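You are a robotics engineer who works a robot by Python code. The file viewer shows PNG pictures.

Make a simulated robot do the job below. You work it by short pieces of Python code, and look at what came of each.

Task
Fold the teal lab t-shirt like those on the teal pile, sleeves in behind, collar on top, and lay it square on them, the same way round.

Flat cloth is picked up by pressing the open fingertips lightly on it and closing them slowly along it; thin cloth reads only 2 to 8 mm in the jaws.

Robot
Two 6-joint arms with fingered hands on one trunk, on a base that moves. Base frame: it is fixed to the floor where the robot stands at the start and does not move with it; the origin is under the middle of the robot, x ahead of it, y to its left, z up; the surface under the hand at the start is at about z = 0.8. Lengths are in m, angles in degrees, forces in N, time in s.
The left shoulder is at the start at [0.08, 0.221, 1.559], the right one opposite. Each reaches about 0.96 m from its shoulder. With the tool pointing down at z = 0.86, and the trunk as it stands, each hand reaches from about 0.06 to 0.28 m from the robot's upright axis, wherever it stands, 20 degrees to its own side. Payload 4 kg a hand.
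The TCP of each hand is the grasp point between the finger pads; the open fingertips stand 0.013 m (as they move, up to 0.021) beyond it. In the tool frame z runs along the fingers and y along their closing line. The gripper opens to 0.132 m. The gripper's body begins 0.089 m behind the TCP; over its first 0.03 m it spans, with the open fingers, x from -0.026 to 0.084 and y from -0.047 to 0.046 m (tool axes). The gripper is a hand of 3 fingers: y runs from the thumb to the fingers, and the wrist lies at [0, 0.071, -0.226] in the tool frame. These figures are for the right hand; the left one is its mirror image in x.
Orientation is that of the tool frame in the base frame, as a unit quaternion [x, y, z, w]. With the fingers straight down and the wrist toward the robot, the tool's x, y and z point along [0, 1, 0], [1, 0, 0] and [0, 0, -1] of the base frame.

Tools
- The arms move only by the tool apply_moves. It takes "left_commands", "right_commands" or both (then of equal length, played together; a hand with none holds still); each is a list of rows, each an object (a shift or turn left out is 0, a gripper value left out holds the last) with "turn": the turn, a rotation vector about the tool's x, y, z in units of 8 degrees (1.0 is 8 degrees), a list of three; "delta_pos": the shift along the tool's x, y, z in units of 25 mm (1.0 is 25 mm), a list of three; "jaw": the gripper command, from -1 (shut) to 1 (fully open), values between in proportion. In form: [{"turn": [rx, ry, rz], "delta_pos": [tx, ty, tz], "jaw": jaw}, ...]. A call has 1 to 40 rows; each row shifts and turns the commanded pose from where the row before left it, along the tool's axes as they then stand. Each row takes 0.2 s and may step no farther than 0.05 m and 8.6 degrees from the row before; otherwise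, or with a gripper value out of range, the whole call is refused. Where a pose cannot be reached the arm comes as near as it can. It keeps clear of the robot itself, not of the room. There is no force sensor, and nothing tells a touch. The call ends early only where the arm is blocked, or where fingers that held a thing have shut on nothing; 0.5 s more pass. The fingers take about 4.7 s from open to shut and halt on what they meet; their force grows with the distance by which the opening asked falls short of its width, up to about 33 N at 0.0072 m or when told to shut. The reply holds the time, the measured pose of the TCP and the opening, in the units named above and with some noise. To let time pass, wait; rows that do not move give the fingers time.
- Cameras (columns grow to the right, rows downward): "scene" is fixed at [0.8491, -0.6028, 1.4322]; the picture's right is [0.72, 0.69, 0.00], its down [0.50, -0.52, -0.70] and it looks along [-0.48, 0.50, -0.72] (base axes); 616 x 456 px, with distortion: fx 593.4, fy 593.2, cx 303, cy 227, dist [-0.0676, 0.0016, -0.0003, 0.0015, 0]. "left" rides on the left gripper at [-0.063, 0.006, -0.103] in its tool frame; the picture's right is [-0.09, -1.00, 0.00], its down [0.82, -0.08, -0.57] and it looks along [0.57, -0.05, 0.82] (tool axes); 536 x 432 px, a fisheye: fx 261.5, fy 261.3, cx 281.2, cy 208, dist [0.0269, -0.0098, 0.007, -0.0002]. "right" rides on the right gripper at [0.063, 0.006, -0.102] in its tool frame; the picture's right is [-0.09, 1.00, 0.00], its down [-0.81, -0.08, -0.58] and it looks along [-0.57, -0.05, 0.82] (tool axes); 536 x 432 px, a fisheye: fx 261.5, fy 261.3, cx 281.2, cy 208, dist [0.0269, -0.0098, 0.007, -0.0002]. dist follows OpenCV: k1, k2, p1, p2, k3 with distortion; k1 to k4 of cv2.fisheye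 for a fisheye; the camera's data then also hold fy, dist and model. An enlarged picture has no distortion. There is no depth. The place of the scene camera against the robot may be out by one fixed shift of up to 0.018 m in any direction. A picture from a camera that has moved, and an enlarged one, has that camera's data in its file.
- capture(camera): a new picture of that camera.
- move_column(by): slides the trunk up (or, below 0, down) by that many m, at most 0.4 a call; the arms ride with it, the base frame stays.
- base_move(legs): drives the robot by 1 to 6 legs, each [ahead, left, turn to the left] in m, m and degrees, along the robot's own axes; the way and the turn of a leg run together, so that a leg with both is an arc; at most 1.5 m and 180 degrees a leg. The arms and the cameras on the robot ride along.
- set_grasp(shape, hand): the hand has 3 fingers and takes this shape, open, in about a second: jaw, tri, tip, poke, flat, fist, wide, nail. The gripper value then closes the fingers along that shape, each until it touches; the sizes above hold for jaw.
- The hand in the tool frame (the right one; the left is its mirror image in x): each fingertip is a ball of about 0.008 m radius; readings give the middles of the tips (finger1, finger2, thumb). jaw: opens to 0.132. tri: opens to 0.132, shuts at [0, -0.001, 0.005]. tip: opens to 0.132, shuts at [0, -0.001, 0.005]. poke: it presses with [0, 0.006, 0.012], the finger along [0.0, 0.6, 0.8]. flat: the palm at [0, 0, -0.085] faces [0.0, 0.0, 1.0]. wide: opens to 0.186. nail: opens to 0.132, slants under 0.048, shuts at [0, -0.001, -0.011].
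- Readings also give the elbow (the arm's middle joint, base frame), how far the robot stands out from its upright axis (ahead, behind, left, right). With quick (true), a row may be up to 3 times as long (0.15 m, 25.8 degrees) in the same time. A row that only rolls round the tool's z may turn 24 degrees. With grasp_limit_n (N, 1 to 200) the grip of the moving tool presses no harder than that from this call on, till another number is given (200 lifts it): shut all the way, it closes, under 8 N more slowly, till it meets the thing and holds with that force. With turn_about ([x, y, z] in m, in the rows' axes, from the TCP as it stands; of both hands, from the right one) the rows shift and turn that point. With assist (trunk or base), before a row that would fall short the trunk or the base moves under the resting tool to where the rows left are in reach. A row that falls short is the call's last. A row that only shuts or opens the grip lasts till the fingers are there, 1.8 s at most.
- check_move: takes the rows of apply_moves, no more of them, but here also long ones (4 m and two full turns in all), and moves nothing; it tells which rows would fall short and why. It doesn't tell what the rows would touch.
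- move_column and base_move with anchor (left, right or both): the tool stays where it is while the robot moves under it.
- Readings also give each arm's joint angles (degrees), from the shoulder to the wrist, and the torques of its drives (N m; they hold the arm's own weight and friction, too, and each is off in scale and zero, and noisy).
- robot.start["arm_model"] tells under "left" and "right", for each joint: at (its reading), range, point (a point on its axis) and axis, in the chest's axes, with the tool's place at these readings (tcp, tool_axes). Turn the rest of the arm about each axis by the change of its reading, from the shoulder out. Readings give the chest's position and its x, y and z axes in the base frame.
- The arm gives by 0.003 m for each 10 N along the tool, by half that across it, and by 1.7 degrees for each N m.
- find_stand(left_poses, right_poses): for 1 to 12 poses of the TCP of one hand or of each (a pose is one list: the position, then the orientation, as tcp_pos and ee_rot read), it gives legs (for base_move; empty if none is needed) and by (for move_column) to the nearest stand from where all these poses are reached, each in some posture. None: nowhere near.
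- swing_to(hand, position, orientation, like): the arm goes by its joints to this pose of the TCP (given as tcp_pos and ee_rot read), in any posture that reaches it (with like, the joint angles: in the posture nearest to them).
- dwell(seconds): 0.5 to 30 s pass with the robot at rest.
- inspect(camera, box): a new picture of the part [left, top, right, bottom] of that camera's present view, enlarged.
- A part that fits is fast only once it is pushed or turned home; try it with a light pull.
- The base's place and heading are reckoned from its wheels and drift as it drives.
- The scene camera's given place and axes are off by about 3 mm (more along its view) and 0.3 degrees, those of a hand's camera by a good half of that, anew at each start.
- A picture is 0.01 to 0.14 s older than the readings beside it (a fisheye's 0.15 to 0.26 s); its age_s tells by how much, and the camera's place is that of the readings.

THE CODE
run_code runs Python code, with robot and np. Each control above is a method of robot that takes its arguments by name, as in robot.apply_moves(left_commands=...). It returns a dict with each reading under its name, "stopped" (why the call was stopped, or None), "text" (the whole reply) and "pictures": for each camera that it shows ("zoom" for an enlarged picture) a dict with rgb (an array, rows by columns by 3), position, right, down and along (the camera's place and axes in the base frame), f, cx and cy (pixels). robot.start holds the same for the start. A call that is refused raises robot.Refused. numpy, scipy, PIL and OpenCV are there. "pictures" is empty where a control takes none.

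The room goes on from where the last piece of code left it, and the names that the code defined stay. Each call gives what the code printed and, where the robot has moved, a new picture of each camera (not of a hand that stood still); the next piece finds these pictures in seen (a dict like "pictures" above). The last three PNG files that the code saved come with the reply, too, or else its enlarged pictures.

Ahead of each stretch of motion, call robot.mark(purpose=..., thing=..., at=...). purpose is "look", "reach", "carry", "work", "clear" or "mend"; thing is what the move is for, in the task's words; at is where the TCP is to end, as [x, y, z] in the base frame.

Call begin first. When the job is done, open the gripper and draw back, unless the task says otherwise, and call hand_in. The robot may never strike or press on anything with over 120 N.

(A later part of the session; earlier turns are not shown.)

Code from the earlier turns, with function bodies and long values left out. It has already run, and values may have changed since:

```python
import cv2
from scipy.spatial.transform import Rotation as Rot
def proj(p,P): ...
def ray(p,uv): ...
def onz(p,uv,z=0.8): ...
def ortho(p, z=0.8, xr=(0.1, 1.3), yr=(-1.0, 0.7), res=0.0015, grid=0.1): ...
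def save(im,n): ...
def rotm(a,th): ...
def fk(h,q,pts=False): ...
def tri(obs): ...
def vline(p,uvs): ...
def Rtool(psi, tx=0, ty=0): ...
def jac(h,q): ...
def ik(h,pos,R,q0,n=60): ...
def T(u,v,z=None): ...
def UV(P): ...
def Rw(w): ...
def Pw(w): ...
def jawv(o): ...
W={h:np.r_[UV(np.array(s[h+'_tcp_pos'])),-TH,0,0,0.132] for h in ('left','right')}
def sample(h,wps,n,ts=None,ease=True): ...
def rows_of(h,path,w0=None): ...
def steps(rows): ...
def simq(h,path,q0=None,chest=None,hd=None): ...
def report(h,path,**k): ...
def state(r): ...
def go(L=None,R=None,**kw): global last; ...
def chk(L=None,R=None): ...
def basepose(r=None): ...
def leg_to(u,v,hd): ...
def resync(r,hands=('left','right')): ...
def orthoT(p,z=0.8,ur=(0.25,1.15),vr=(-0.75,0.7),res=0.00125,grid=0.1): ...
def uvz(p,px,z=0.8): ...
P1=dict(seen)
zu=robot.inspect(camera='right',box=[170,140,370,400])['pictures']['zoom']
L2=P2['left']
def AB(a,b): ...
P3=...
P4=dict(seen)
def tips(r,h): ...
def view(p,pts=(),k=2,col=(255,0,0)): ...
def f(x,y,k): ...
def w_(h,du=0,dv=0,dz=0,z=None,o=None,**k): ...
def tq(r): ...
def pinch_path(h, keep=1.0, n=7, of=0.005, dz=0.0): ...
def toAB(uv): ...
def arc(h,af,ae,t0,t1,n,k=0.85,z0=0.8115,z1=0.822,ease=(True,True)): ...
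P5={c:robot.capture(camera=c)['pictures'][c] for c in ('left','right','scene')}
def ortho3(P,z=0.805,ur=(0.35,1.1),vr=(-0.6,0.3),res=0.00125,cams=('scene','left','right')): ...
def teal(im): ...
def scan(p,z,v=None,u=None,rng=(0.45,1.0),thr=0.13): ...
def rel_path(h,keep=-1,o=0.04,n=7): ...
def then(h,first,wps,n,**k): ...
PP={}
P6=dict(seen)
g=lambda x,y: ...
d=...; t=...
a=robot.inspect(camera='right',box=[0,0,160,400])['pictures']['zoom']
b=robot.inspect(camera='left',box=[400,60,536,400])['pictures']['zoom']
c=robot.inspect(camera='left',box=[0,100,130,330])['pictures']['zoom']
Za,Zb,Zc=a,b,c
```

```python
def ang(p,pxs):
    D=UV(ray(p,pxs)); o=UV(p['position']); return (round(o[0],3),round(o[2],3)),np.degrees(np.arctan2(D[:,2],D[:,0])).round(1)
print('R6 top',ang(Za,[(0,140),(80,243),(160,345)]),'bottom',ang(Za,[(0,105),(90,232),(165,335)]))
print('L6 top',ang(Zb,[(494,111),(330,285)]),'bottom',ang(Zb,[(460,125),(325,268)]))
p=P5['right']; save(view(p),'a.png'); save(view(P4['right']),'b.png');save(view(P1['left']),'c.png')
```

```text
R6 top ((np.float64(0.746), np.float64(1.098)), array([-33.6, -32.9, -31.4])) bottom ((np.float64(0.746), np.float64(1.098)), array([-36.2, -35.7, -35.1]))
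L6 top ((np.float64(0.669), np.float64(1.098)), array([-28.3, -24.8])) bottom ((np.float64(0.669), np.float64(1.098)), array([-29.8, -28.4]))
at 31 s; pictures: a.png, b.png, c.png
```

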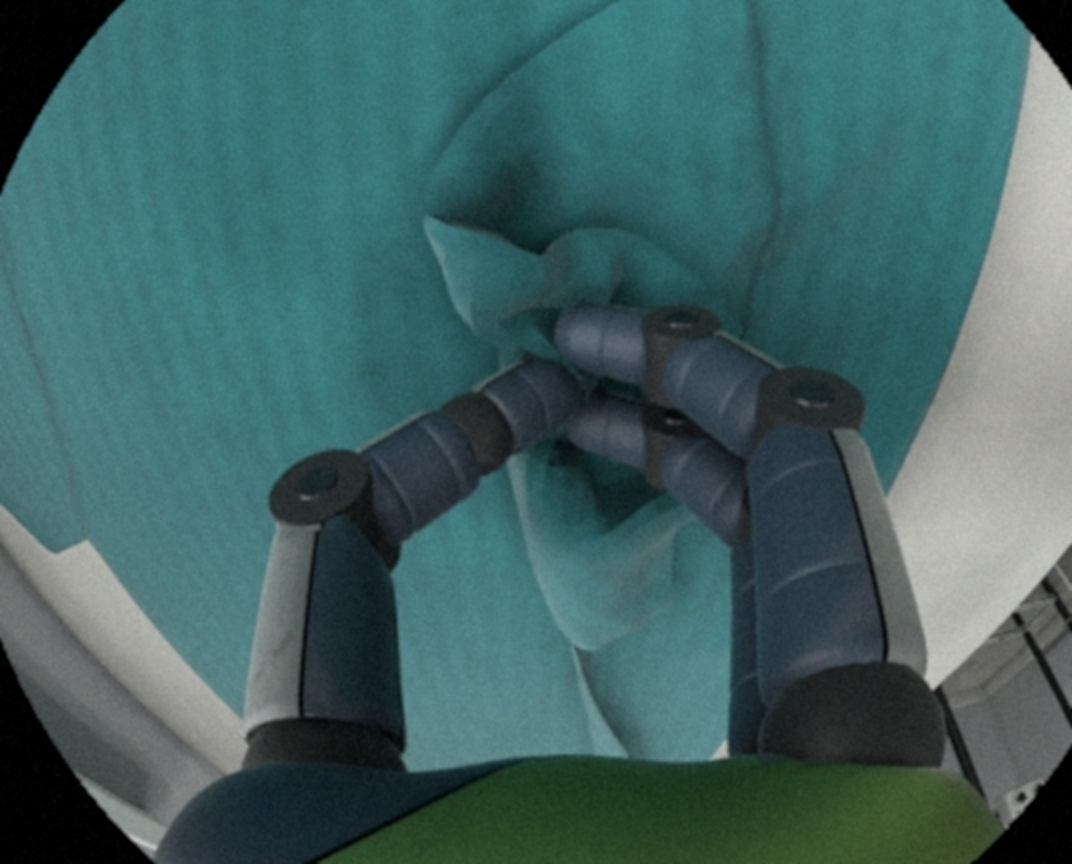

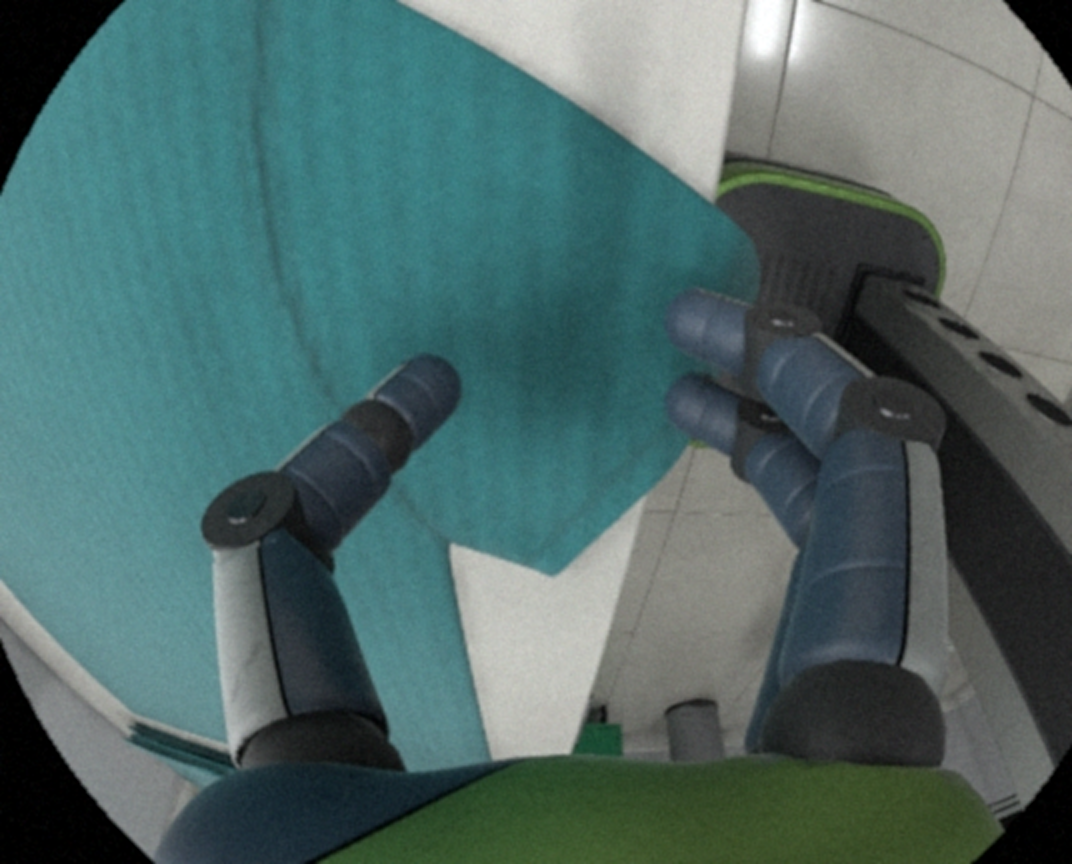

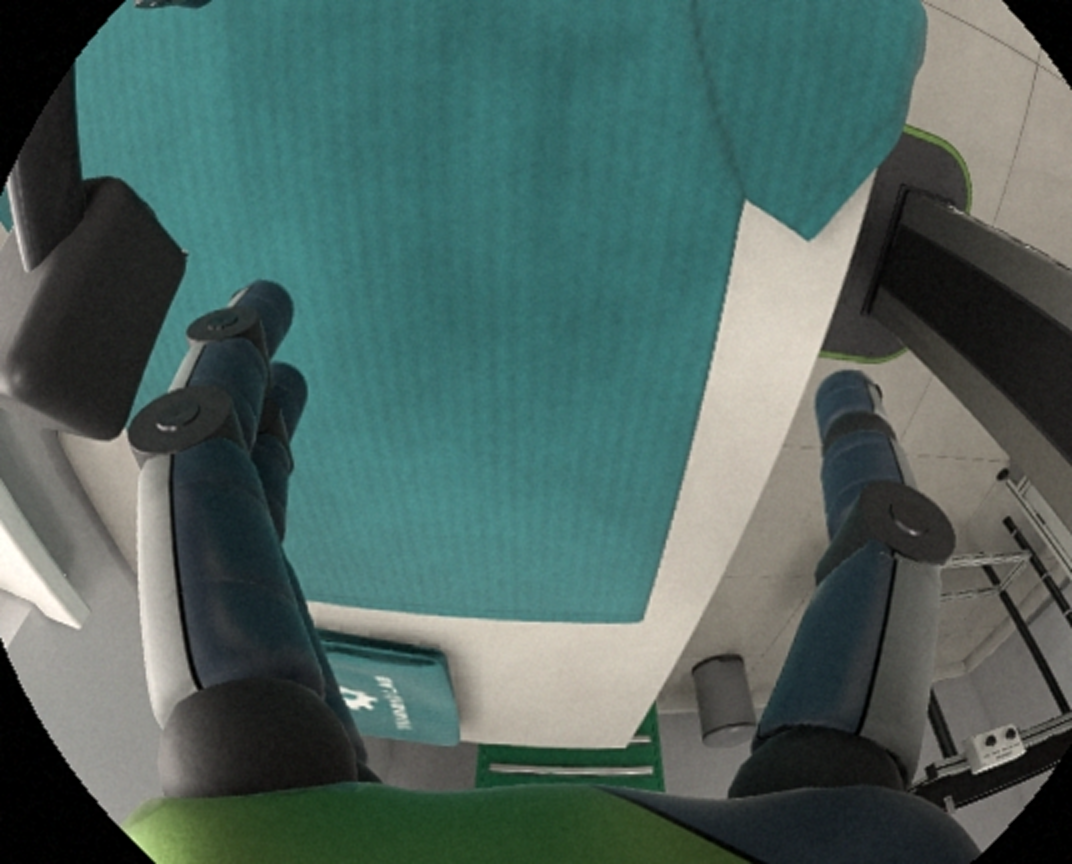

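```python
X,e=tri([(P1['left'],f(80,628,2)),(Zb,(494,111))]); print(UV(X),e)
X,e=tri([(P1['left'],f(91,611,2)),(Zb,(478,120))]); print(UV(X),e)
print('R5 bottom',ang(P5['right'],[f(78,775,2),f(165,820,2)]),'L1 top',ang(P1['left'],[f(0,525,2),f(80,628,2)]),'L1 bottom',ang(P1['left'],[f(0,475,2),f(91,611,2)]))
print('wall/sill junction L2',ang(L2,[f(935,448,2),f(935,425,2)]))
# wall: window reveal's vertical edge seen from L2 and R6
def az(p,pxs):
    D=UV(ray(p,pxs)); o=UV(p['position']); return o[:2].round(3),np.degrees(np.arctan2(D[:,1],D[:,0])).round(1)
print(az(L2,[f(935,448,2),f(1070,565,2)]),az(P6['right'],[f(212,712,2),f(185,810,2)]),az(P1['left'],[f(35,603,2),f(5,655,2)]))
save(orthoT(Za,0.803,(0.45,1.12),(-0.6,0.0),0.0008,0.05),'a.png')
```

```text
[1.02018819 0.15218193 0.91895   ] [np.float64(0.00890098448282047), np.float64(0.008900984482820626)]
[1.0142     0.14258373 0.90739657] [np.float64(0.0008704305616277097), np.float64(0.0008704305616279042)]
R5 bottom ((np.float64(0.689), np.float64(0.928)), array([-4.9, -5.5])) L1 top ((np.float64(0.555), np.float64(1.1)), array([-20.3, -20.3])) L1 bottom ((np.float64(0.555), np.float64(1.1)), array([-23.2, -22.9]))
wall/sill junction L2 ((np.float64(0.631), np.float64(1.247)), array([-34.7, -35.5]))
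(array([0.631, 0.436]), array([-34.3, -34.2])) (array([ 0.746, -0.402]), array([57.9, 58.5])) (array([ 0.555, -0.286]), array([38. , 38.1]))
at 31 s; pictures: a.png
```

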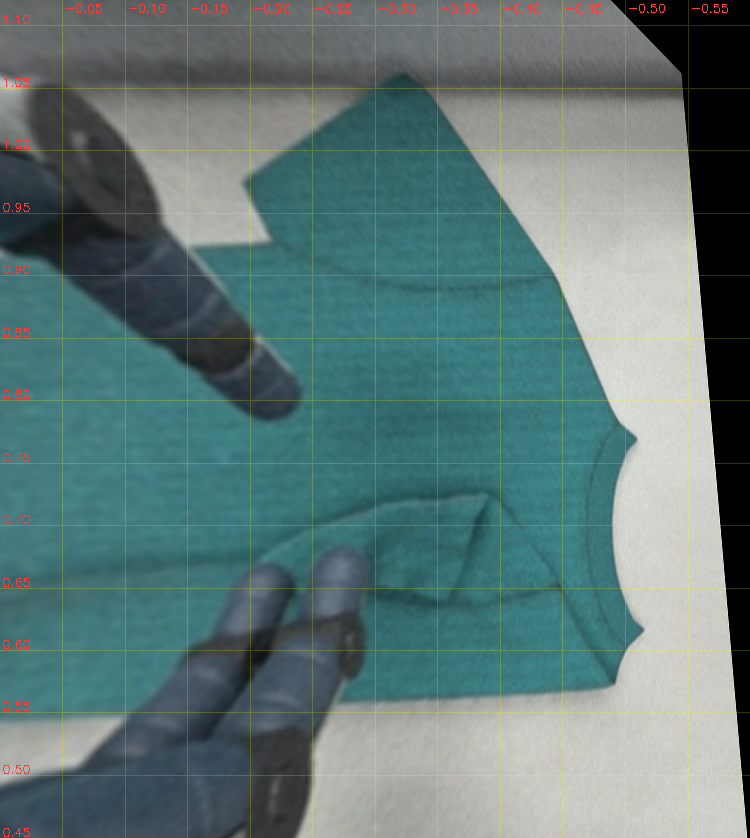

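```python
p=Zc; d=UV(ray(p,[(0,200)])[0]); o=UV(p['position']); print('column seen up to',(o+(-0.04-o[0])/d[0]*d).round(2))
robot.mark(purpose='reach',thing='teal lab t-shirt: far hem corner and far sleeve',at=T(0.955,-0.345,0.815).tolist())
last=robot.base_move(legs=[[0.21,0,0]]); print(last['stopped']); resync(last); state(last); print(W)
```

```text
column seen up to [-0.04 -0.06  0.9 ]
None
left uvz [0.8731 0.1494 0.9971] err [0. 0. 0.] rot 0.0 grip 0.0389 q [6.0, 26.5, 0.0, 94.5, 7.5, -81.8, 169.8]
right uvz [ 0.9465 -0.3398  0.9969] err [0. 0. 0.] rot 0.0 grip 0.0389 q [1.2, 37.3, 0.0, 75.9, 7.5, -74.2, 169.1]
t 32.7 stopped None chest [0.1641, -0.1786, 1.3989] base [0.1625, -0.176, -18.8]
{'left': array([ 8.73125578e-01,  1.49365473e-01,  9.97100000e-01,  1.74163298e+02,
       -1.78997291e-01,  1.43241608e-01,  4.00000000e-02]), 'right': array([ 9.46539902e-01, -3.39819090e-01,  9.96900000e-01, -1.69936866e+02,
       -3.14181498e-01, -7.99762250e-02,  4.00000000e-02])}
at 33 s; pictures: scene, right, left
```

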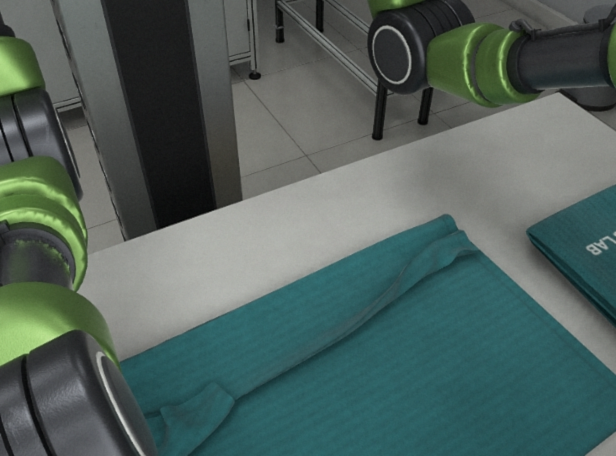

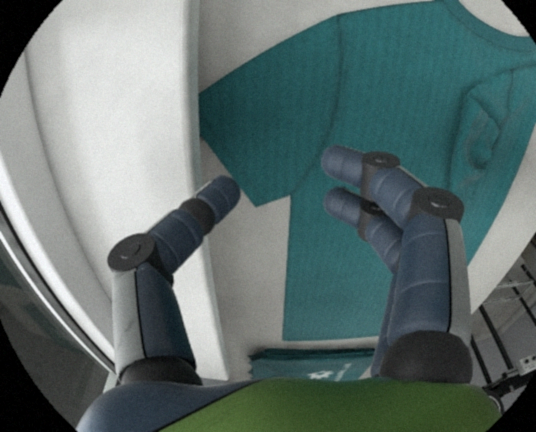

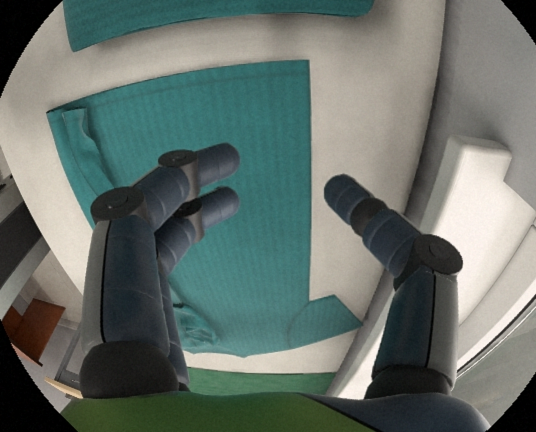

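```python
P7=dict(seen); R7=P7['right'];L7=P7['left']
print('sill bottom',uvz(R7,[(199,10),(199,90),(203,220),(222,330)],0.898),'top',uvz(R7,[(189,10),(187,90),(192,160)],0.925))
print('sill L',uvz(L7,[(446,142),(425,215),(340,375)],0.898))
print('hem corner',uvz(L7,[(309,60),(310,200),(309,301),(47,111)],0.802),'R',uvz(R7,[(290,195),(255,207),(283,340),(339,14)],0.802))
save(np.hstack([orthoT(L7,0.803,(0.5,1.1),(-0.2,0.3),0.001,0.05),orthoT(R7,0.803,(0.5,1.1),(-0.6,-0.1),0.001,0.05)]),'c.png')
```

```text
sill bottom [[ 1.0126 -0.429 ]
 [ 1.012  -0.367 ]
 [ 1.0165 -0.2406]
 [ 1.0141 -0.0164]] top [[ 1.0112 -0.4259]
 [ 1.0126 -0.3718]
 [ 1.012  -0.3189]]
sill L [[ 1.0231  0.144 ]
 [ 1.0247  0.0616]
 [ 1.0041 -0.3992]]
hem corner [[ 0.9032  0.1983]
 [ 0.9111  0.0174]
 [ 0.9243 -0.2187]
 [ 0.5308  0.1794]] R [[ 0.9235 -0.2164]
 [ 0.9699 -0.193 ]
 [ 0.896   0.2012]
 [ 0.8939 -0.4465]]
at 33 s; pictures: c.png
```

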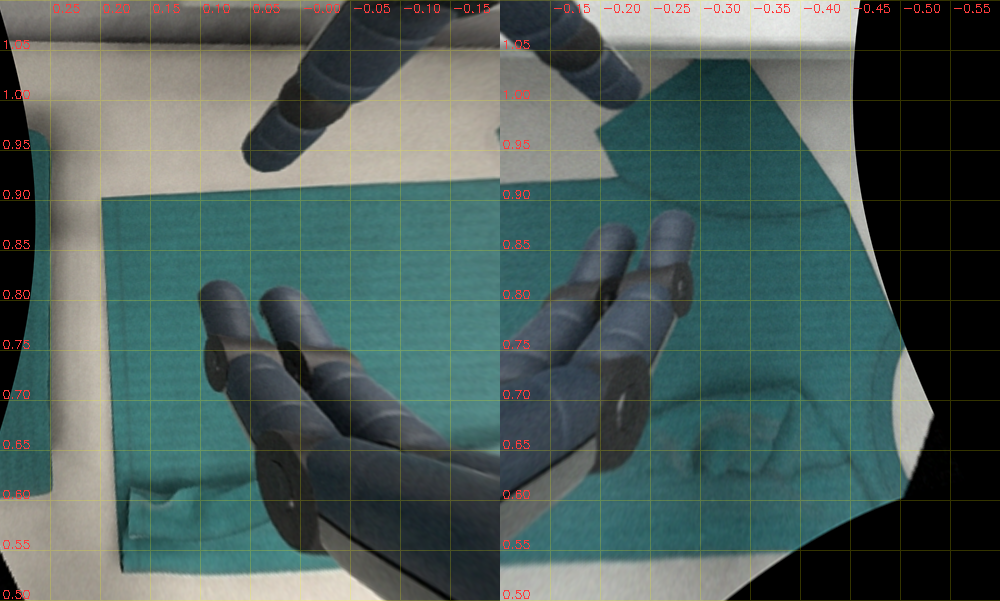

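```python
def intool(r,h,p,px,x=0.011):
    R=Rot.from_quat(r[h+'_ee_rot']).as_matrix(); o=R.T@(np.asarray(p['position'])-np.array(r[h+'_tcp_pos'])); D=ray(p,px)@R
    xx=x if h=='right' else -x
    return o+D*((xx-o[0])/D[:,0])[:,None]
for x in (0.008,0.012): print(intool(last,'right',R7,[(131,251),(108,262),(113,330),(118,380),(444,200),(464,210)],x).round(3))
```

```text
[[ 0.008 -0.053 -0.044]
 [ 0.008 -0.061 -0.05 ]
 [ 0.008 -0.045 -0.076]
 [ 0.008 -0.038 -0.089]
 [ 0.008  0.064 -0.027]
 [ 0.008  0.07  -0.035]]
[[ 0.012 -0.049 -0.048]
 [ 0.012 -0.056 -0.053]
 [ 0.012 -0.041 -0.078]
 [ 0.012 -0.035 -0.09 ]
 [ 0.012  0.06  -0.033]
 [ 0.012  0.065 -0.04 ]]
at 33 s; pictures: none, as the robot has not moved
```

```python
n=12
Lp=sample('left',[w_('left',u=0.878,v=0.170,z=0.88,o=0.032,psi=176,lu=0,lv=0),w_('left',u=0.8785,v=0.172,z=0.8115,o=0.032,psi=176,lu=0,lv=0)],n)
Rp=sample('right',[w_('right',u=0.932,v=-0.345,z=0.955,o=0.04,lu=3,lv=0),w_('right',u=0.932,v=-0.348,z=0.85,o=0.046,lu=3,lv=0),w_('right',u=0.949,v=-0.35,z=0.827,o=0.046,lu=1,lv=0),w_('right',u=0.953,v=-0.35,z=0.8115,o=0.046,lu=0.5,lv=0)],n,ts=[0.18,0.62,0.85,1.0])
print(Rp[:,:3].round(3)); chk(Lp,Rp)
t=robot.check_move(left_commands=rows_of('left',Lp),right_commands=rows_of('right',Rp))['text']
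if t.startswith('every'): r=go(Lp,Rp); tq(r)
```

```text
[[ 0.944 -0.341  0.992]
 [ 0.937 -0.343  0.977]
 [ 0.932 -0.345  0.954]
 [ 0.932 -0.346  0.927]
 [ 0.932 -0.347  0.898]
 [ 0.932 -0.347  0.872]
 [ 0.932 -0.348  0.852]
 [ 0.937 -0.349  0.84 ]
 [ 0.947 -0.35   0.83 ]
 [ 0.951 -0.35   0.82 ]
 [ 0.953 -0.35   0.814]
 [ 0.953 -0.35   0.812]]
L (np.float64(0.0198), np.float64(0.43))
left bad rows [] min [  6.  23.  68.   7. -81. 165.] max [  8.  27.  93.  10. -52. 170.] maxstep 3.3
R (np.float64(0.0286), np.float64(1.55))
right bad rows [] min [  1.  30.  42.   8. -73. 161.] max [  2.  39.  77.  12. -41. 169.] maxstep 7.3
every row is in reach
left fingertips at the last pose, as now bent (base frame): [[0.868, -0.095, 0.805], [0.859, -0.117, 0.805], [0.916, -0.128, 0.806]]
right fingertips at the last pose, as now bent (base frame): [[0.765, -0.643, 0.805], [0.769, -0.619, 0.804], [0.823, -0.639, 0.807]]
left uvz [0.8801 0.1716 0.8151] err [ 0.0016 -0.0004  0.0036] rot 0.4 grip 0.0333 q [8.2, 23.0, 0.0, 68.7, 9.8, -53.0, 165.0]
right uvz [ 0.9558 -0.3497  0.8156] err [0.0028 0.0003 0.0041] rot 0.2 grip 0.0459 q [2.2, 38.2, 0.0, 43.6, 12.0, -42.6, 161.7]
t 35.6 stopped None chest [0.1629, -0.1785, 1.3992] base [0.1627, -0.176, -18.8]
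left [-0.7, 9.23, -0.98, 3.0, -0.06, 0.15, 0.03] [[-0.0122, 0.0239, 0.0047], [0.0118, 0.0239, 0.0048], [-0.0002, -0.0253, 0.0036]]
right [0.92, 23.58, 0.97, 3.41, -0.34, 0.76, -0.4] [[0.0124, 0.0321, 0.0054], [-0.0126, 0.0308, 0.0044], [-0.0002, -0.0317, 0.0035]]
at 36 s; pictures: scene, right, left
```

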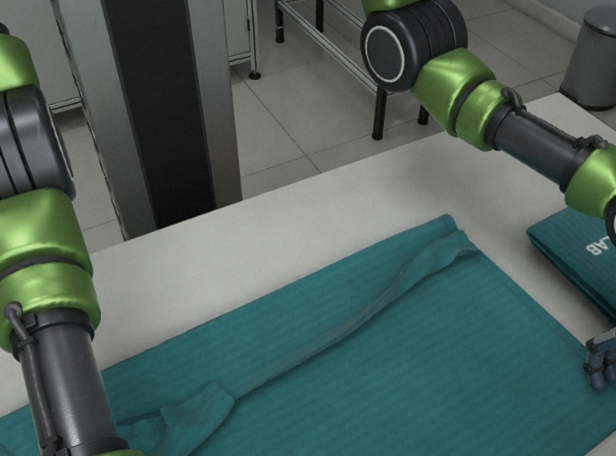

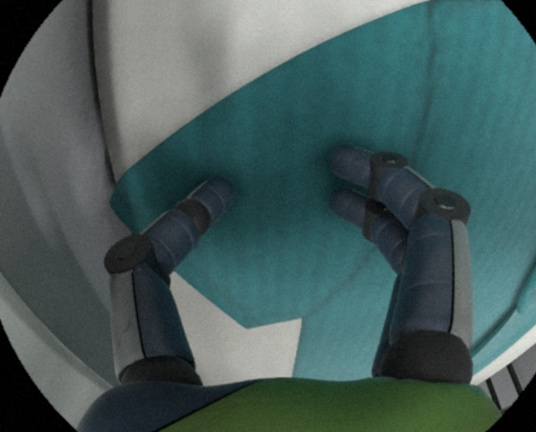

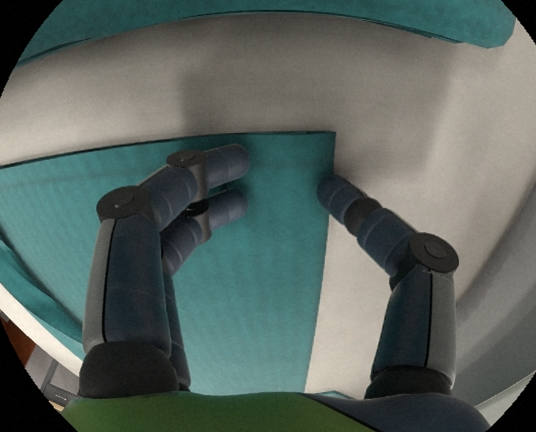

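```python
Lp=pinch_path('left',keep=-1,n=6,of=-0.004);Rp=pinch_path('right',keep=-1,n=6,of=-0.004)
r=go(Lp,Rp); tq(r)
a=robot.inspect(camera='left',box=[200,110,370,280])['pictures']['zoom']
b=robot.inspect(camera='right',box=[200,110,370,280])['pictures']['zoom']
sc=robot.capture(camera='scene')['pictures']['scene']
for v in (0.15,0.1,0,-0.1,-0.2,-0.27): print(v,scan(sc,0.805,v=v,rng=(0.45,0.6)),scan(P7['scene'],0.805,v=v,rng=(0.45,0.6)))
save(np.hstack([a['rgb'],b['rgb']]),'a.png')
```

```text
left uvz [0.8636 0.173  0.8126] err [ 0.0031 -0.0003  0.0011] rot 0.3 grip 0.0107 q [8.7, 19.8, 0.0, 73.3, 10.1, -54.1, 164.6]
right uvz [ 0.9305 -0.3543  0.8135] err [0.0021 0.0001 0.002 ] rot 0.1 grip 0.0 q [2.7, 31.6, 0.0, 54.8, 11.4, -47.0, 162.2]
t 38.3 stopped None chest [0.1646, -0.1789, 1.3988] base [0.1628, -0.1761, -18.8]
left [-0.12, 9.24, -0.95, 3.77, 0.03, -0.14, -0.02] [[-0.0123, 0.0072, 0.002], [0.0121, 0.006, 0.003], [0.0, -0.0076, 0.0009]]
right [0.75, 22.45, 0.86, 4.73, -0.14, 0.26, -0.36] [[0.0126, 0.0005, 0.0025], [-0.0122, 0.0, 0.0026], [0.0, 0.0005, 0.001]]
0.15 ['+0.5470'] ['+0.5355']
0.1 ['+0.5460'] ['+0.5335']
0 ['+0.5510'] ['+0.5380']
-0.1 ['+0.5585'] ['+0.5440']
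-0.2 ['+0.5655'] ['+0.5495']
-0.27 ['+0.5705'] ['+0.5535']
at 39 s; pictures: scene, right, left, a.png
```

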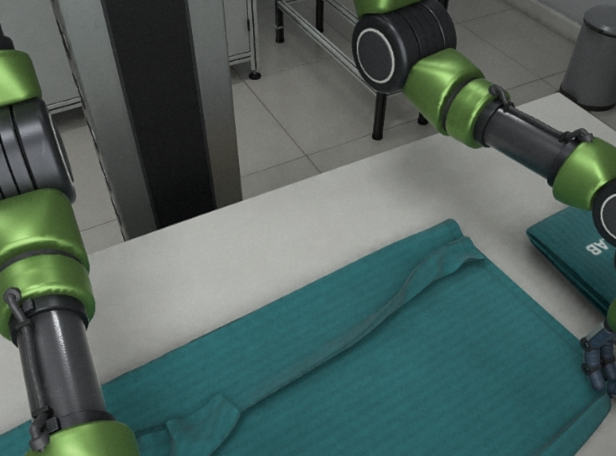

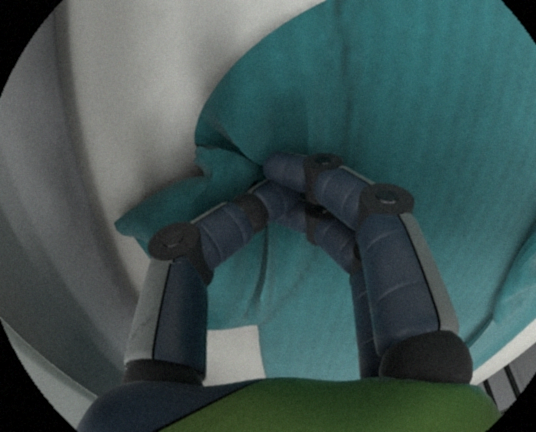

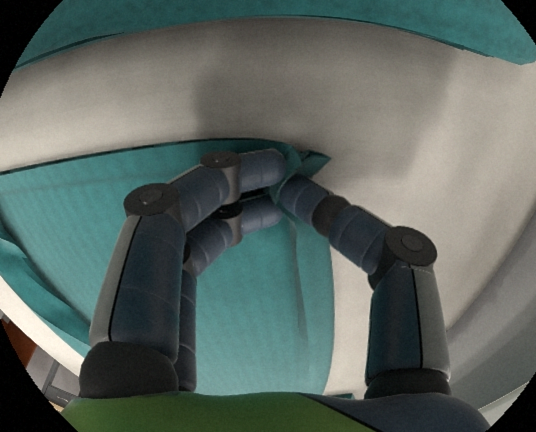

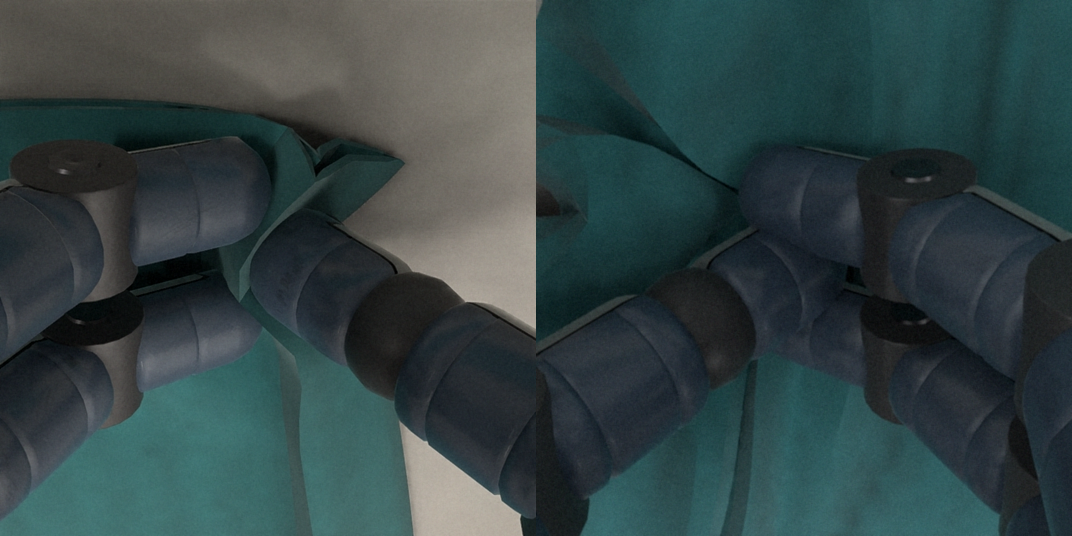

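```python
robot.mark(purpose='mend',thing='teal lab t-shirt: far sleeve, pinch anew',at=T(0.945,-0.35,0.812).tolist())
Rp=sample('right',[w_('right',dz=0.02)],3)
r=go(None,Rp); tq(r)
b=robot.inspect(camera='right',box=[100,60,370,330])['pictures']['zoom']
```

```text
left uvz [0.8637 0.173  0.8125] err [ 0.0032 -0.0002  0.001 ] rot 0.2 grip 0.0107 q [8.7, 19.7, 0.0, 73.5, 10.1, -54.2, 164.6]
right uvz [ 0.93   -0.354   0.8302] err [ 0.0016  0.0004 -0.0013] rot 0.1 grip 0.0 q [2.7, 30.9, 0.0, 58.9, 10.8, -50.5, 163.1]
t 39.7 stopped None chest [0.1657, -0.1796, 1.3988] base [0.1629, -0.1761, -18.8]
left [-0.25, 10.19, -1.06, 4.52, 0.04, -0.04, 0.0] [[-0.0123, 0.0072, 0.002], [0.0121, 0.006, 0.003], [0.0, -0.0076, 0.0009]]
right [0.52, 28.0, 0.96, 7.13, -0.13, 0.61, -0.3] [[0.0122, 0.0003, 0.0029], [-0.0122, 0.0, 0.0026], [0.0, 0.0005, 0.001]]
at 40 s; pictures: scene, right, 073_zoom.png
```

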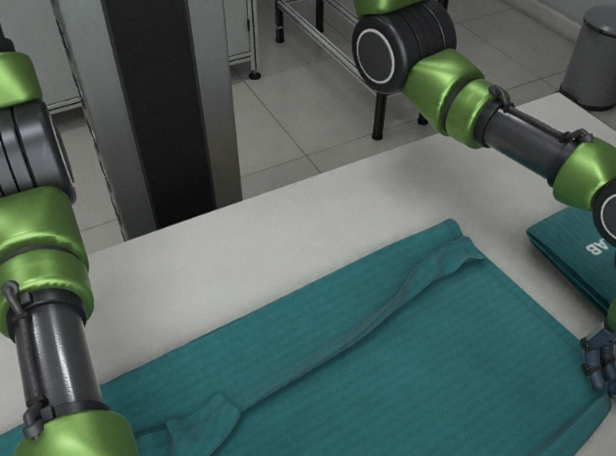

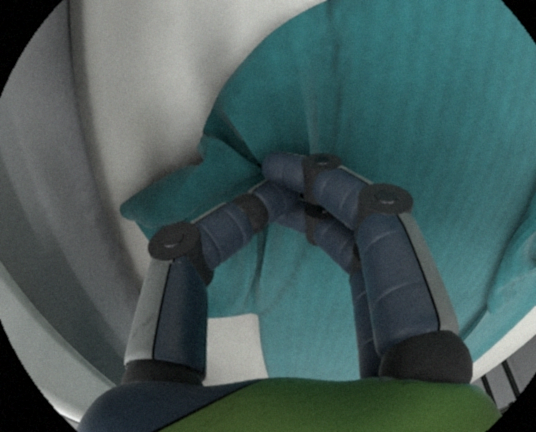

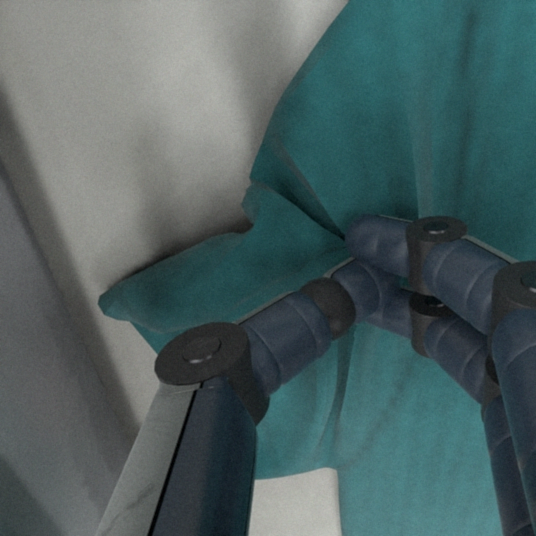

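```python
sc=seen['scene']
pts=np.array([(float(scan(sc,0.805,v=v,rng=(0.45,0.6))[0]),v) for v in (0.15,0.1,0.05,0,-0.1,-0.2,-0.27)]); cf=np.polyfit(pts[:,1],pts[:,0],1); print(cf,np.degrees(np.arctan(cf[0])))
Lp=sample('left',[w_('left',du=-0.006,z=0.835)],4)
Rp=sample('right',[w_('right',du=-0.014,z=0.865)],4)
robot.mark(purpose='work',thing='teal lab t-shirt: fold the far side and sleeve in',at=T(0.77,-0.36,0.83).tolist())
r=go(Lp,Rp); tq(r)
```

```text
[-0.06150717  0.55277044] -3.5196671367657384
left uvz [0.8567 0.1734 0.8331] err [ 0.0021  0.0001 -0.0019] rot 0.4 grip 0.0104 q [8.9, 18.5, 0.0, 78.8, 9.7, -58.4, 165.3]
right uvz [ 0.9167 -0.3544  0.8635] err [ 0.0024 -0.0001 -0.0015] rot 0.2 grip 0.0 q [2.8, 27.9, 0.0, 69.3, 9.9, -57.9, 164.6]
t 41.0 stopped None chest [0.1664, -0.1795, 1.3988] base [0.1628, -0.1761, -18.8]
left [-0.32, 11.24, -0.68, 5.99, 0.03, 0.16, 0.05] [[-0.0123, 0.0072, 0.002], [0.0121, 0.006, 0.003], [-0.0001, -0.0067, 0.0012]]
right [1.0, 28.1, 0.87, 7.27, -0.1, 0.63, -0.3] [[0.0122, 0.0003, 0.0029], [-0.0122, 0.0, 0.0026], [0.0, 0.0005, 0.001]]
at 41 s; pictures: scene, right, left
```

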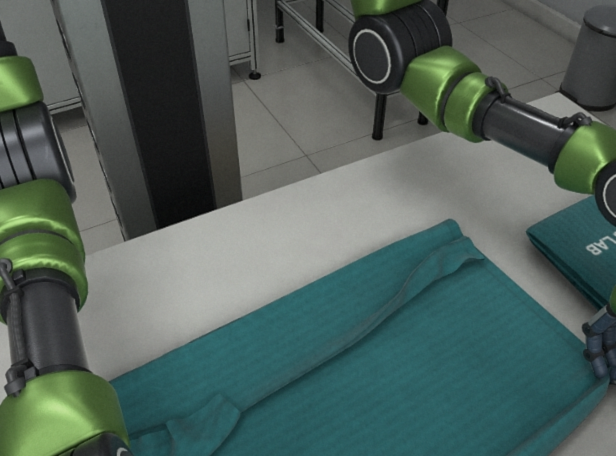

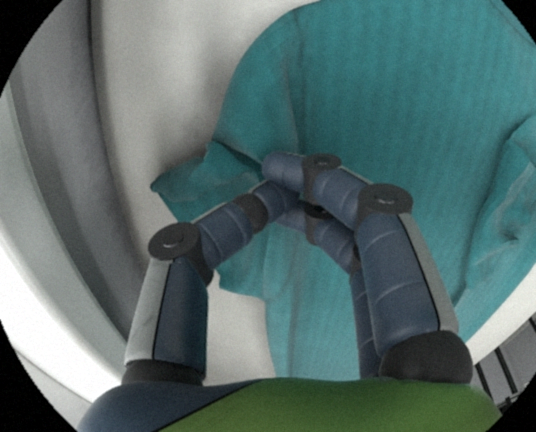

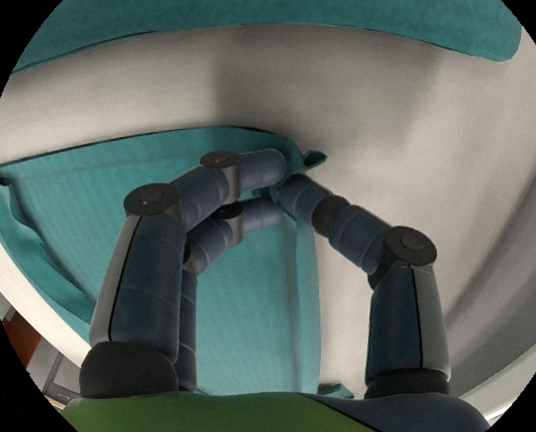

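```python
def arc2(h,p0,pe,t0,n,k=0.85,z0=0.8115,z1=0.83,t1=np.pi):
    p0=np.array(p0);pe=np.array(pe); c=(p0+pe)/2; r_=np.linalg.norm(p0-c); out=[]
    s_=np.arange(1,n+1)/n; s_=0.5*s_+0.5*(0.5-0.5*np.cos(np.pi*s_))
    for t in t0+(t1-t0)*s_:
        w=W[h].copy(); w[:2]=c+(p0-c)*np.cos(t); w[2]=z0+(z1-z0)*t/np.pi+k*r_*np.sin(t); out.append(w)
    return np.array(out)
Lp=arc2('left',(0.8605,0.1733),(0.766,0.1675),0.5,13);Rp=arc2('right',(0.9284,-0.3544),(0.763,-0.364),0.68,13,k=0.9)
print(Lp[:,:3].round(3),Rp[:,:3].round(3))
r=go(Lp,Rp)
P8={c:robot.capture(camera=c)['pictures'][c] for c in ('left','right','scene')}
save(np.hstack([orthoT(P8['left'],0.806,(0.5,1.0),(-0.2,0.3),0.001,0.05),orthoT(P8['right'],0.806,(0.5,1.0),(-0.6,-0.1),0.001,0.05)]),'c.png')
save(orthoT(P8['scene'],0.806,(0.5,1.0),(-0.5,0.3),0.001,0.05),'d.png')
```

```text
[[0.852 0.173 0.839]
 [0.847 0.172 0.844]
 [0.84  0.172 0.85 ]
 [0.831 0.171 0.856]
 [0.82  0.171 0.86 ]
 [0.808 0.17  0.861]
 [0.796 0.169 0.86 ]
 [0.785 0.169 0.857]
 [0.777 0.168 0.852]
 [0.771 0.168 0.845]
 [0.768 0.168 0.839]
 [0.766 0.168 0.834]
 [0.766 0.167 0.83 ]] [[ 0.904 -0.356  0.869]
 [ 0.894 -0.356  0.877]
 [ 0.882 -0.357  0.885]
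 [ 0.866 -0.358  0.892]
 [ 0.847 -0.359  0.895]
 [ 0.828 -0.36   0.895]
 [ 0.809 -0.361  0.89 ]
 [ 0.792 -0.362  0.882]
 [ 0.78  -0.363  0.871]
 [ 0.771 -0.364  0.859]
 [ 0.766 -0.364  0.848]
 [ 0.764 -0.364  0.838]
 [ 0.763 -0.364  0.83 ]]
left uvz [0.7679 0.1668 0.8286] err [ 0.0019 -0.0007 -0.0014] rot 0.5 grip 0.0104 q [9.8, 4.7, 0.0, 96.2, 10.0, -62.2, 164.9]
right uvz [ 0.7647 -0.3641  0.829 ] err [ 0.0017 -0.0001 -0.001 ] rot 0.2 grip 0.0 q [5.3, 3.5, 0.0, 97.6, 11.3, -62.1, 162.7]
t 44.2 stopped None chest [0.165, -0.1791, 1.3987] base [0.1628, -0.1761, -18.8]
at 44 s; pictures: scene, right, left, c.png, d.png
```

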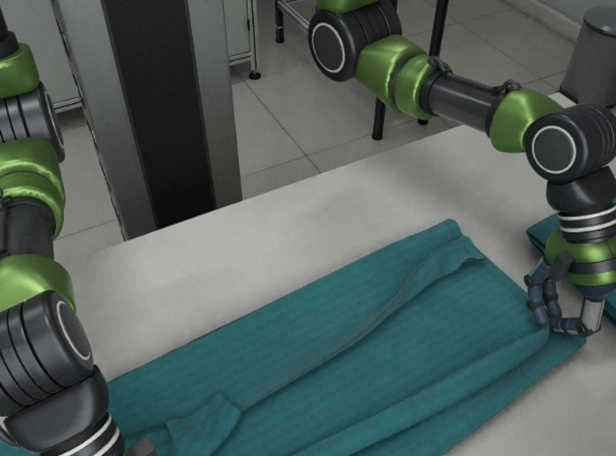

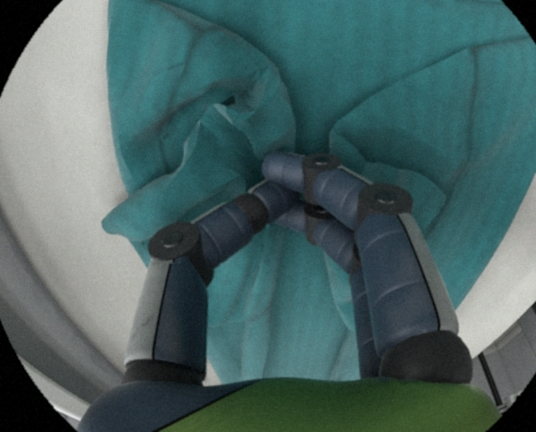

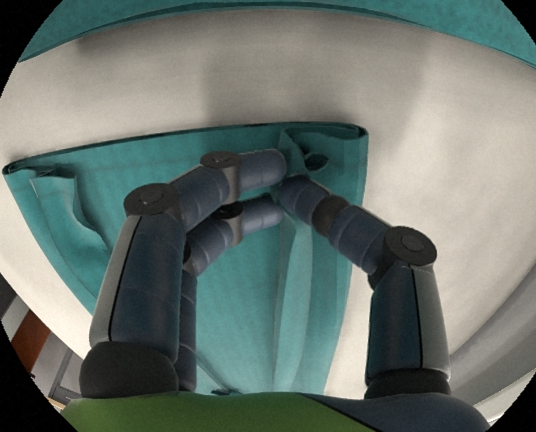

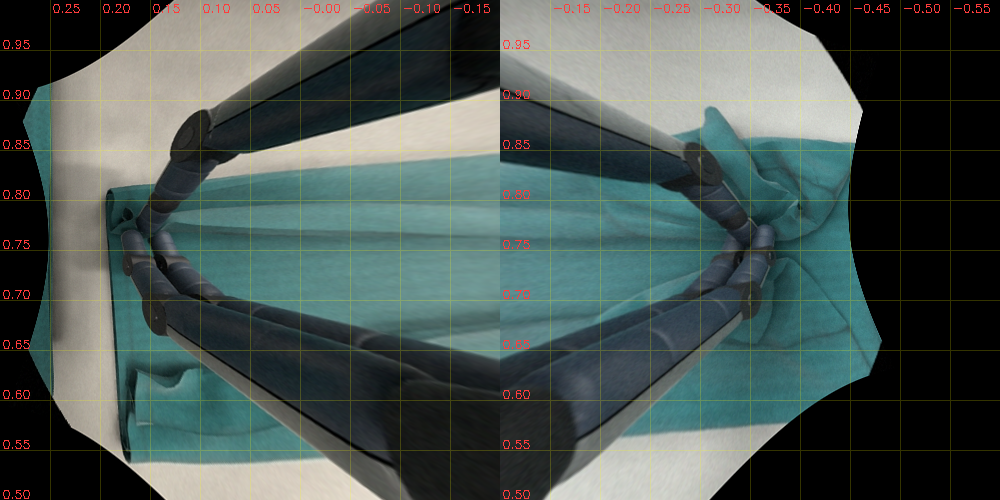

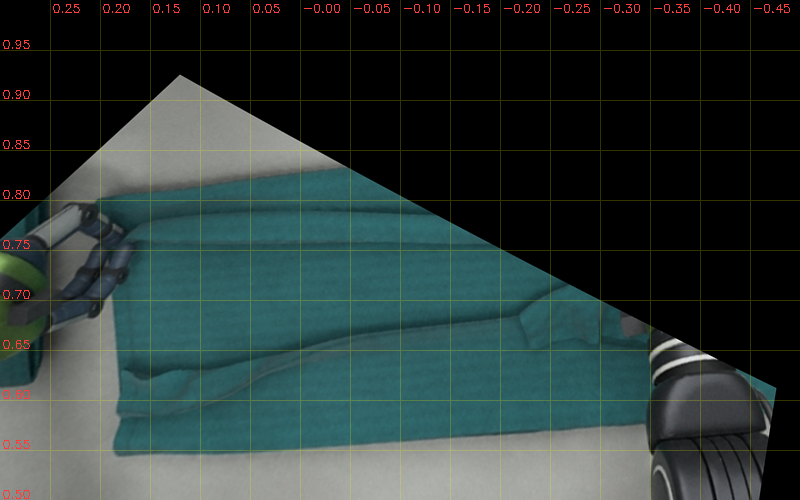

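```python
print(uvz(P8['right'],[(103,222),(125,195),(135,250)],0.805))
a=np.array([w_('right',o=o_,dz=dz_) for o_,dz_ in ((0.014,0),(0.02,0),(0.026,0.001),(0.03,0.004))])
Rp=then('right',a,[w_('right',o=0.04,dz=0.04,du=0.015,psi=-160),w_('right',u=0.872,v=-0.315,z=0.885,psi=-92,o=0.055,lu=0,lv=0)],13)
chk(None,Rp)
robot.mark(purpose='reach',thing='teal lab t-shirt: tip of the far sleeve',at=T(0.878,-0.315,0.815).tolist())
if robot.check_move(right_commands=rows_of('right',Rp))['text'].startswith('every'): r=go(None,Rp)
```

```text
[[ 0.8919 -0.3139]
 [ 0.8643 -0.3392]
 [ 0.8709 -0.289 ]]
R (np.float64(0.021), np.float64(7.43))
right bad rows [] min [  5.   4.  63.  11. -97.  92.] max [  8.  34.  99.  40. -62. 163.] maxstep 7.6
every row is in reach
right fingertips at the last pose, as now bent (base frame): [[0.74, -0.58, 0.881], [0.718, -0.572, 0.881], [0.729, -0.576, 0.883]]
left uvz [0.7679 0.1668 0.8287] err [ 0.0019 -0.0007 -0.0013] rot 0.5 grip 0.0104 q [9.8, 4.6, 0.0, 96.4, 10.0, -62.3, 164.9]
right uvz [ 0.8739 -0.3148  0.884 ] err [ 0.0019  0.0002 -0.001 ] rot 0.4 grip 0.0544 q [4.4, 33.0, 0.0, 64.5, 40.1, -97.1, 93.0]
t 48.8 stopped None chest [0.1659, -0.1794, 1.3988] base [0.1628, -0.1761, -18.8]
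at 49 s; pictures: scene, right
```

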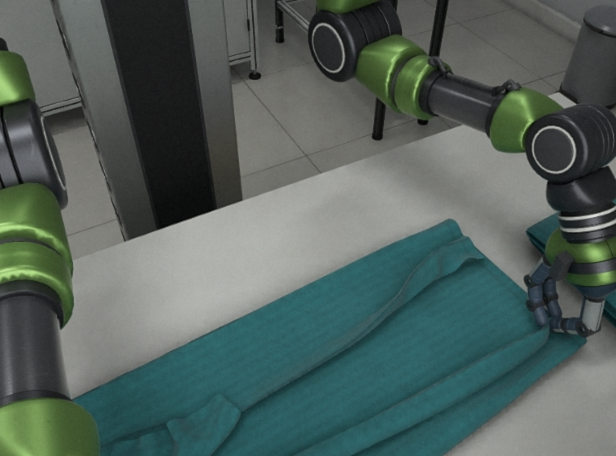

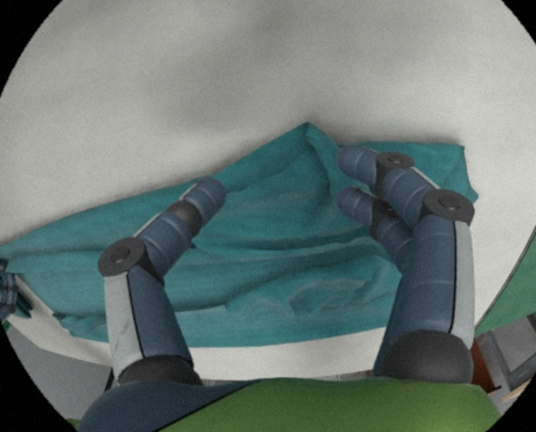

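```python
R9=seen['right']
zt=robot.inspect(camera='right',box=[190,80,390,280])['pictures']['zoom']
save(cv2.resize(zt['rgb'],None,fx=1.6,fy=1.6,interpolation=cv2.INTER_CUBIC),'a.png')
save(orthoT(R9,0.806,(0.55,0.98),(-0.55,-0.05),0.0005,0.05),'b.png')
print(UV(tri([(R9,(308,122)),(P8['right'],(103,224))])[0]),uvz(R9,[(308,122),(337,143),(400,141),(463,146),(224,170),(150,192)],0.804))
```

```text
[ 0.88216221 -0.32950983  0.8186503 ] [[ 0.8814 -0.335 ]
 [ 0.8628 -0.3553]
 [ 0.8604 -0.4065]
 [ 0.8531 -0.4698]
 [ 0.8518 -0.2663]
 [ 0.8421 -0.1935]]
at 49 s; pictures: a.png, b.png
```

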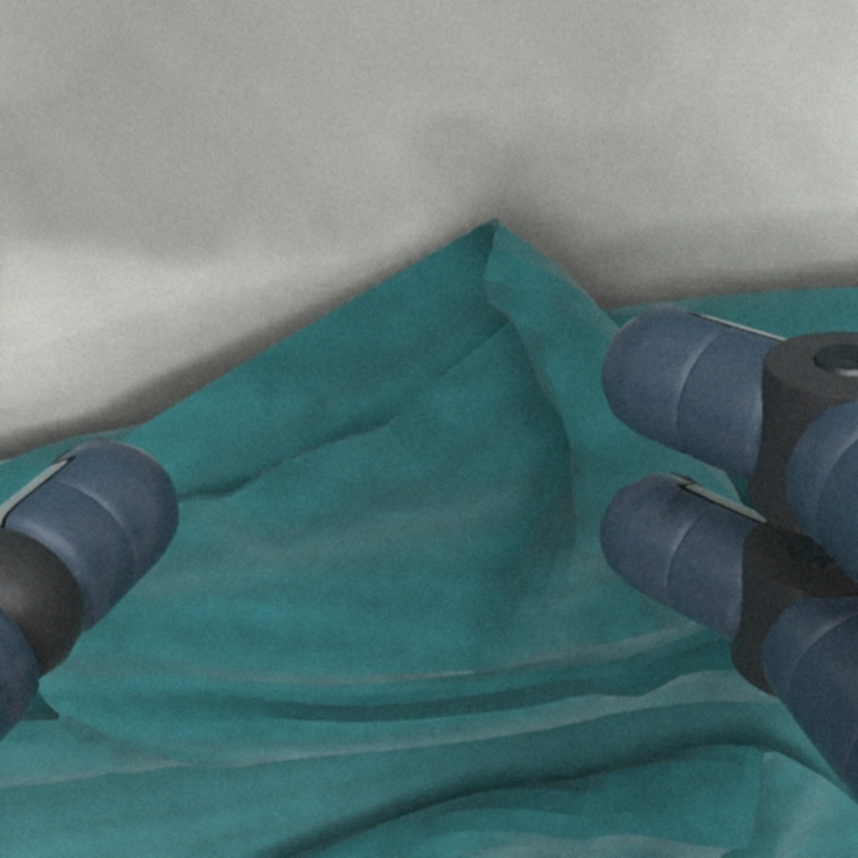

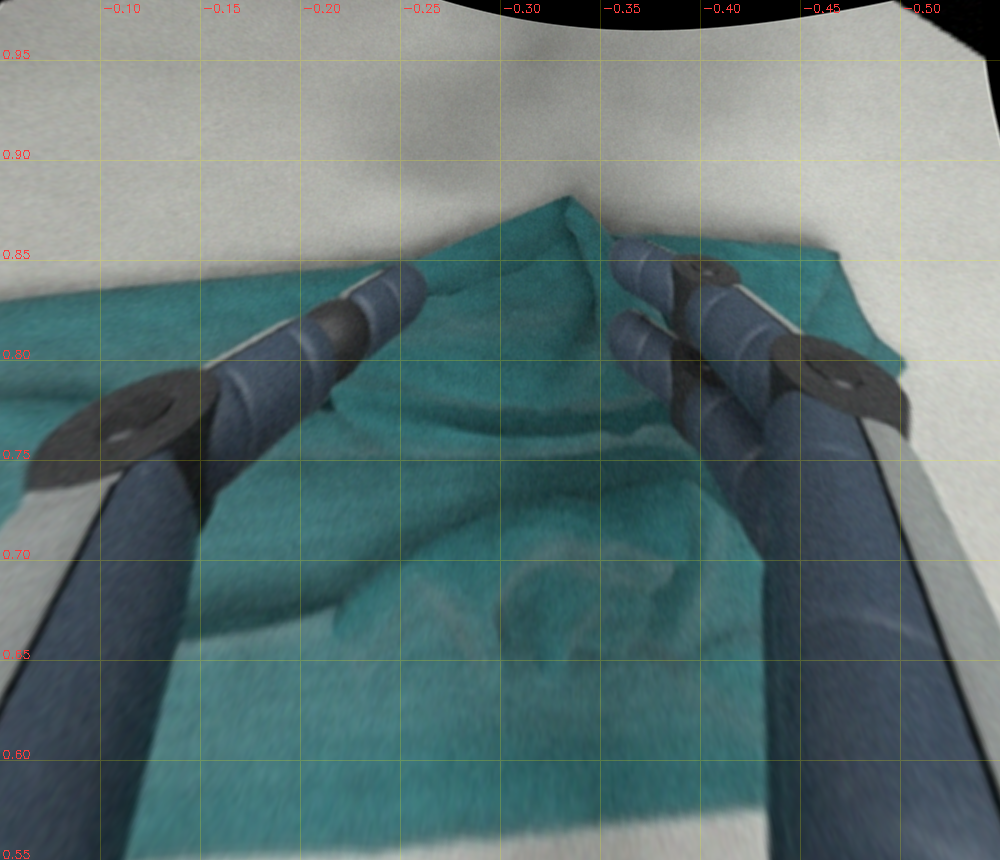

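```python
a=sample('right',[w_('right',u=0.8645,v=-0.326,z=0.8195)],6)
w0=W['right']; W['right']=a[-1]; b=pinch_path('right',keep=0,n=8)[:-1]; W['right']=w0
r=go(None,np.r_[a,b]); tq(r)
zt=robot.inspect(camera='right',box=[190,80,390,280])['pictures']['zoom']
```

```text
left uvz [0.768  0.1668 0.8287] err [ 0.002  -0.0007 -0.0013] rot 0.5 grip 0.0104 q [9.8, 4.6, 0.0, 96.4, 10.0, -62.3, 164.9]
right uvz [ 0.8666 -0.3261  0.8185] err [ 0.0021 -0.0001 -0.001 ] rot 0.5 grip 0.0448 q [5.6, 32.7, 0.0, 54.0, 39.7, -89.5, 85.1]
t 51.4 stopped stopped in row 8 (right hand): the held thing left the tool; the commanded pose is now the measured one chest [0.1658, -0.1794, 1.3988] base [0.1628, -0.1761, -18.8]
left [0.16, 8.54, -0.74, 6.54, 0.07, 0.3, -0.05] [[-0.0123, 0.0072, 0.002], [0.0121, 0.006, 0.003], [-0.0001, -0.0067, 0.0012]]
right [0.65, 28.29, 0.79, 6.39, 0.51, 0.02, -0.34] [[0.0116, 0.0292, 0.0049], [-0.0112, 0.0299, 0.0041], [0.0002, -0.0313, 0.0042]]
at 51 s; pictures: scene, right, 088_zoom.png
```

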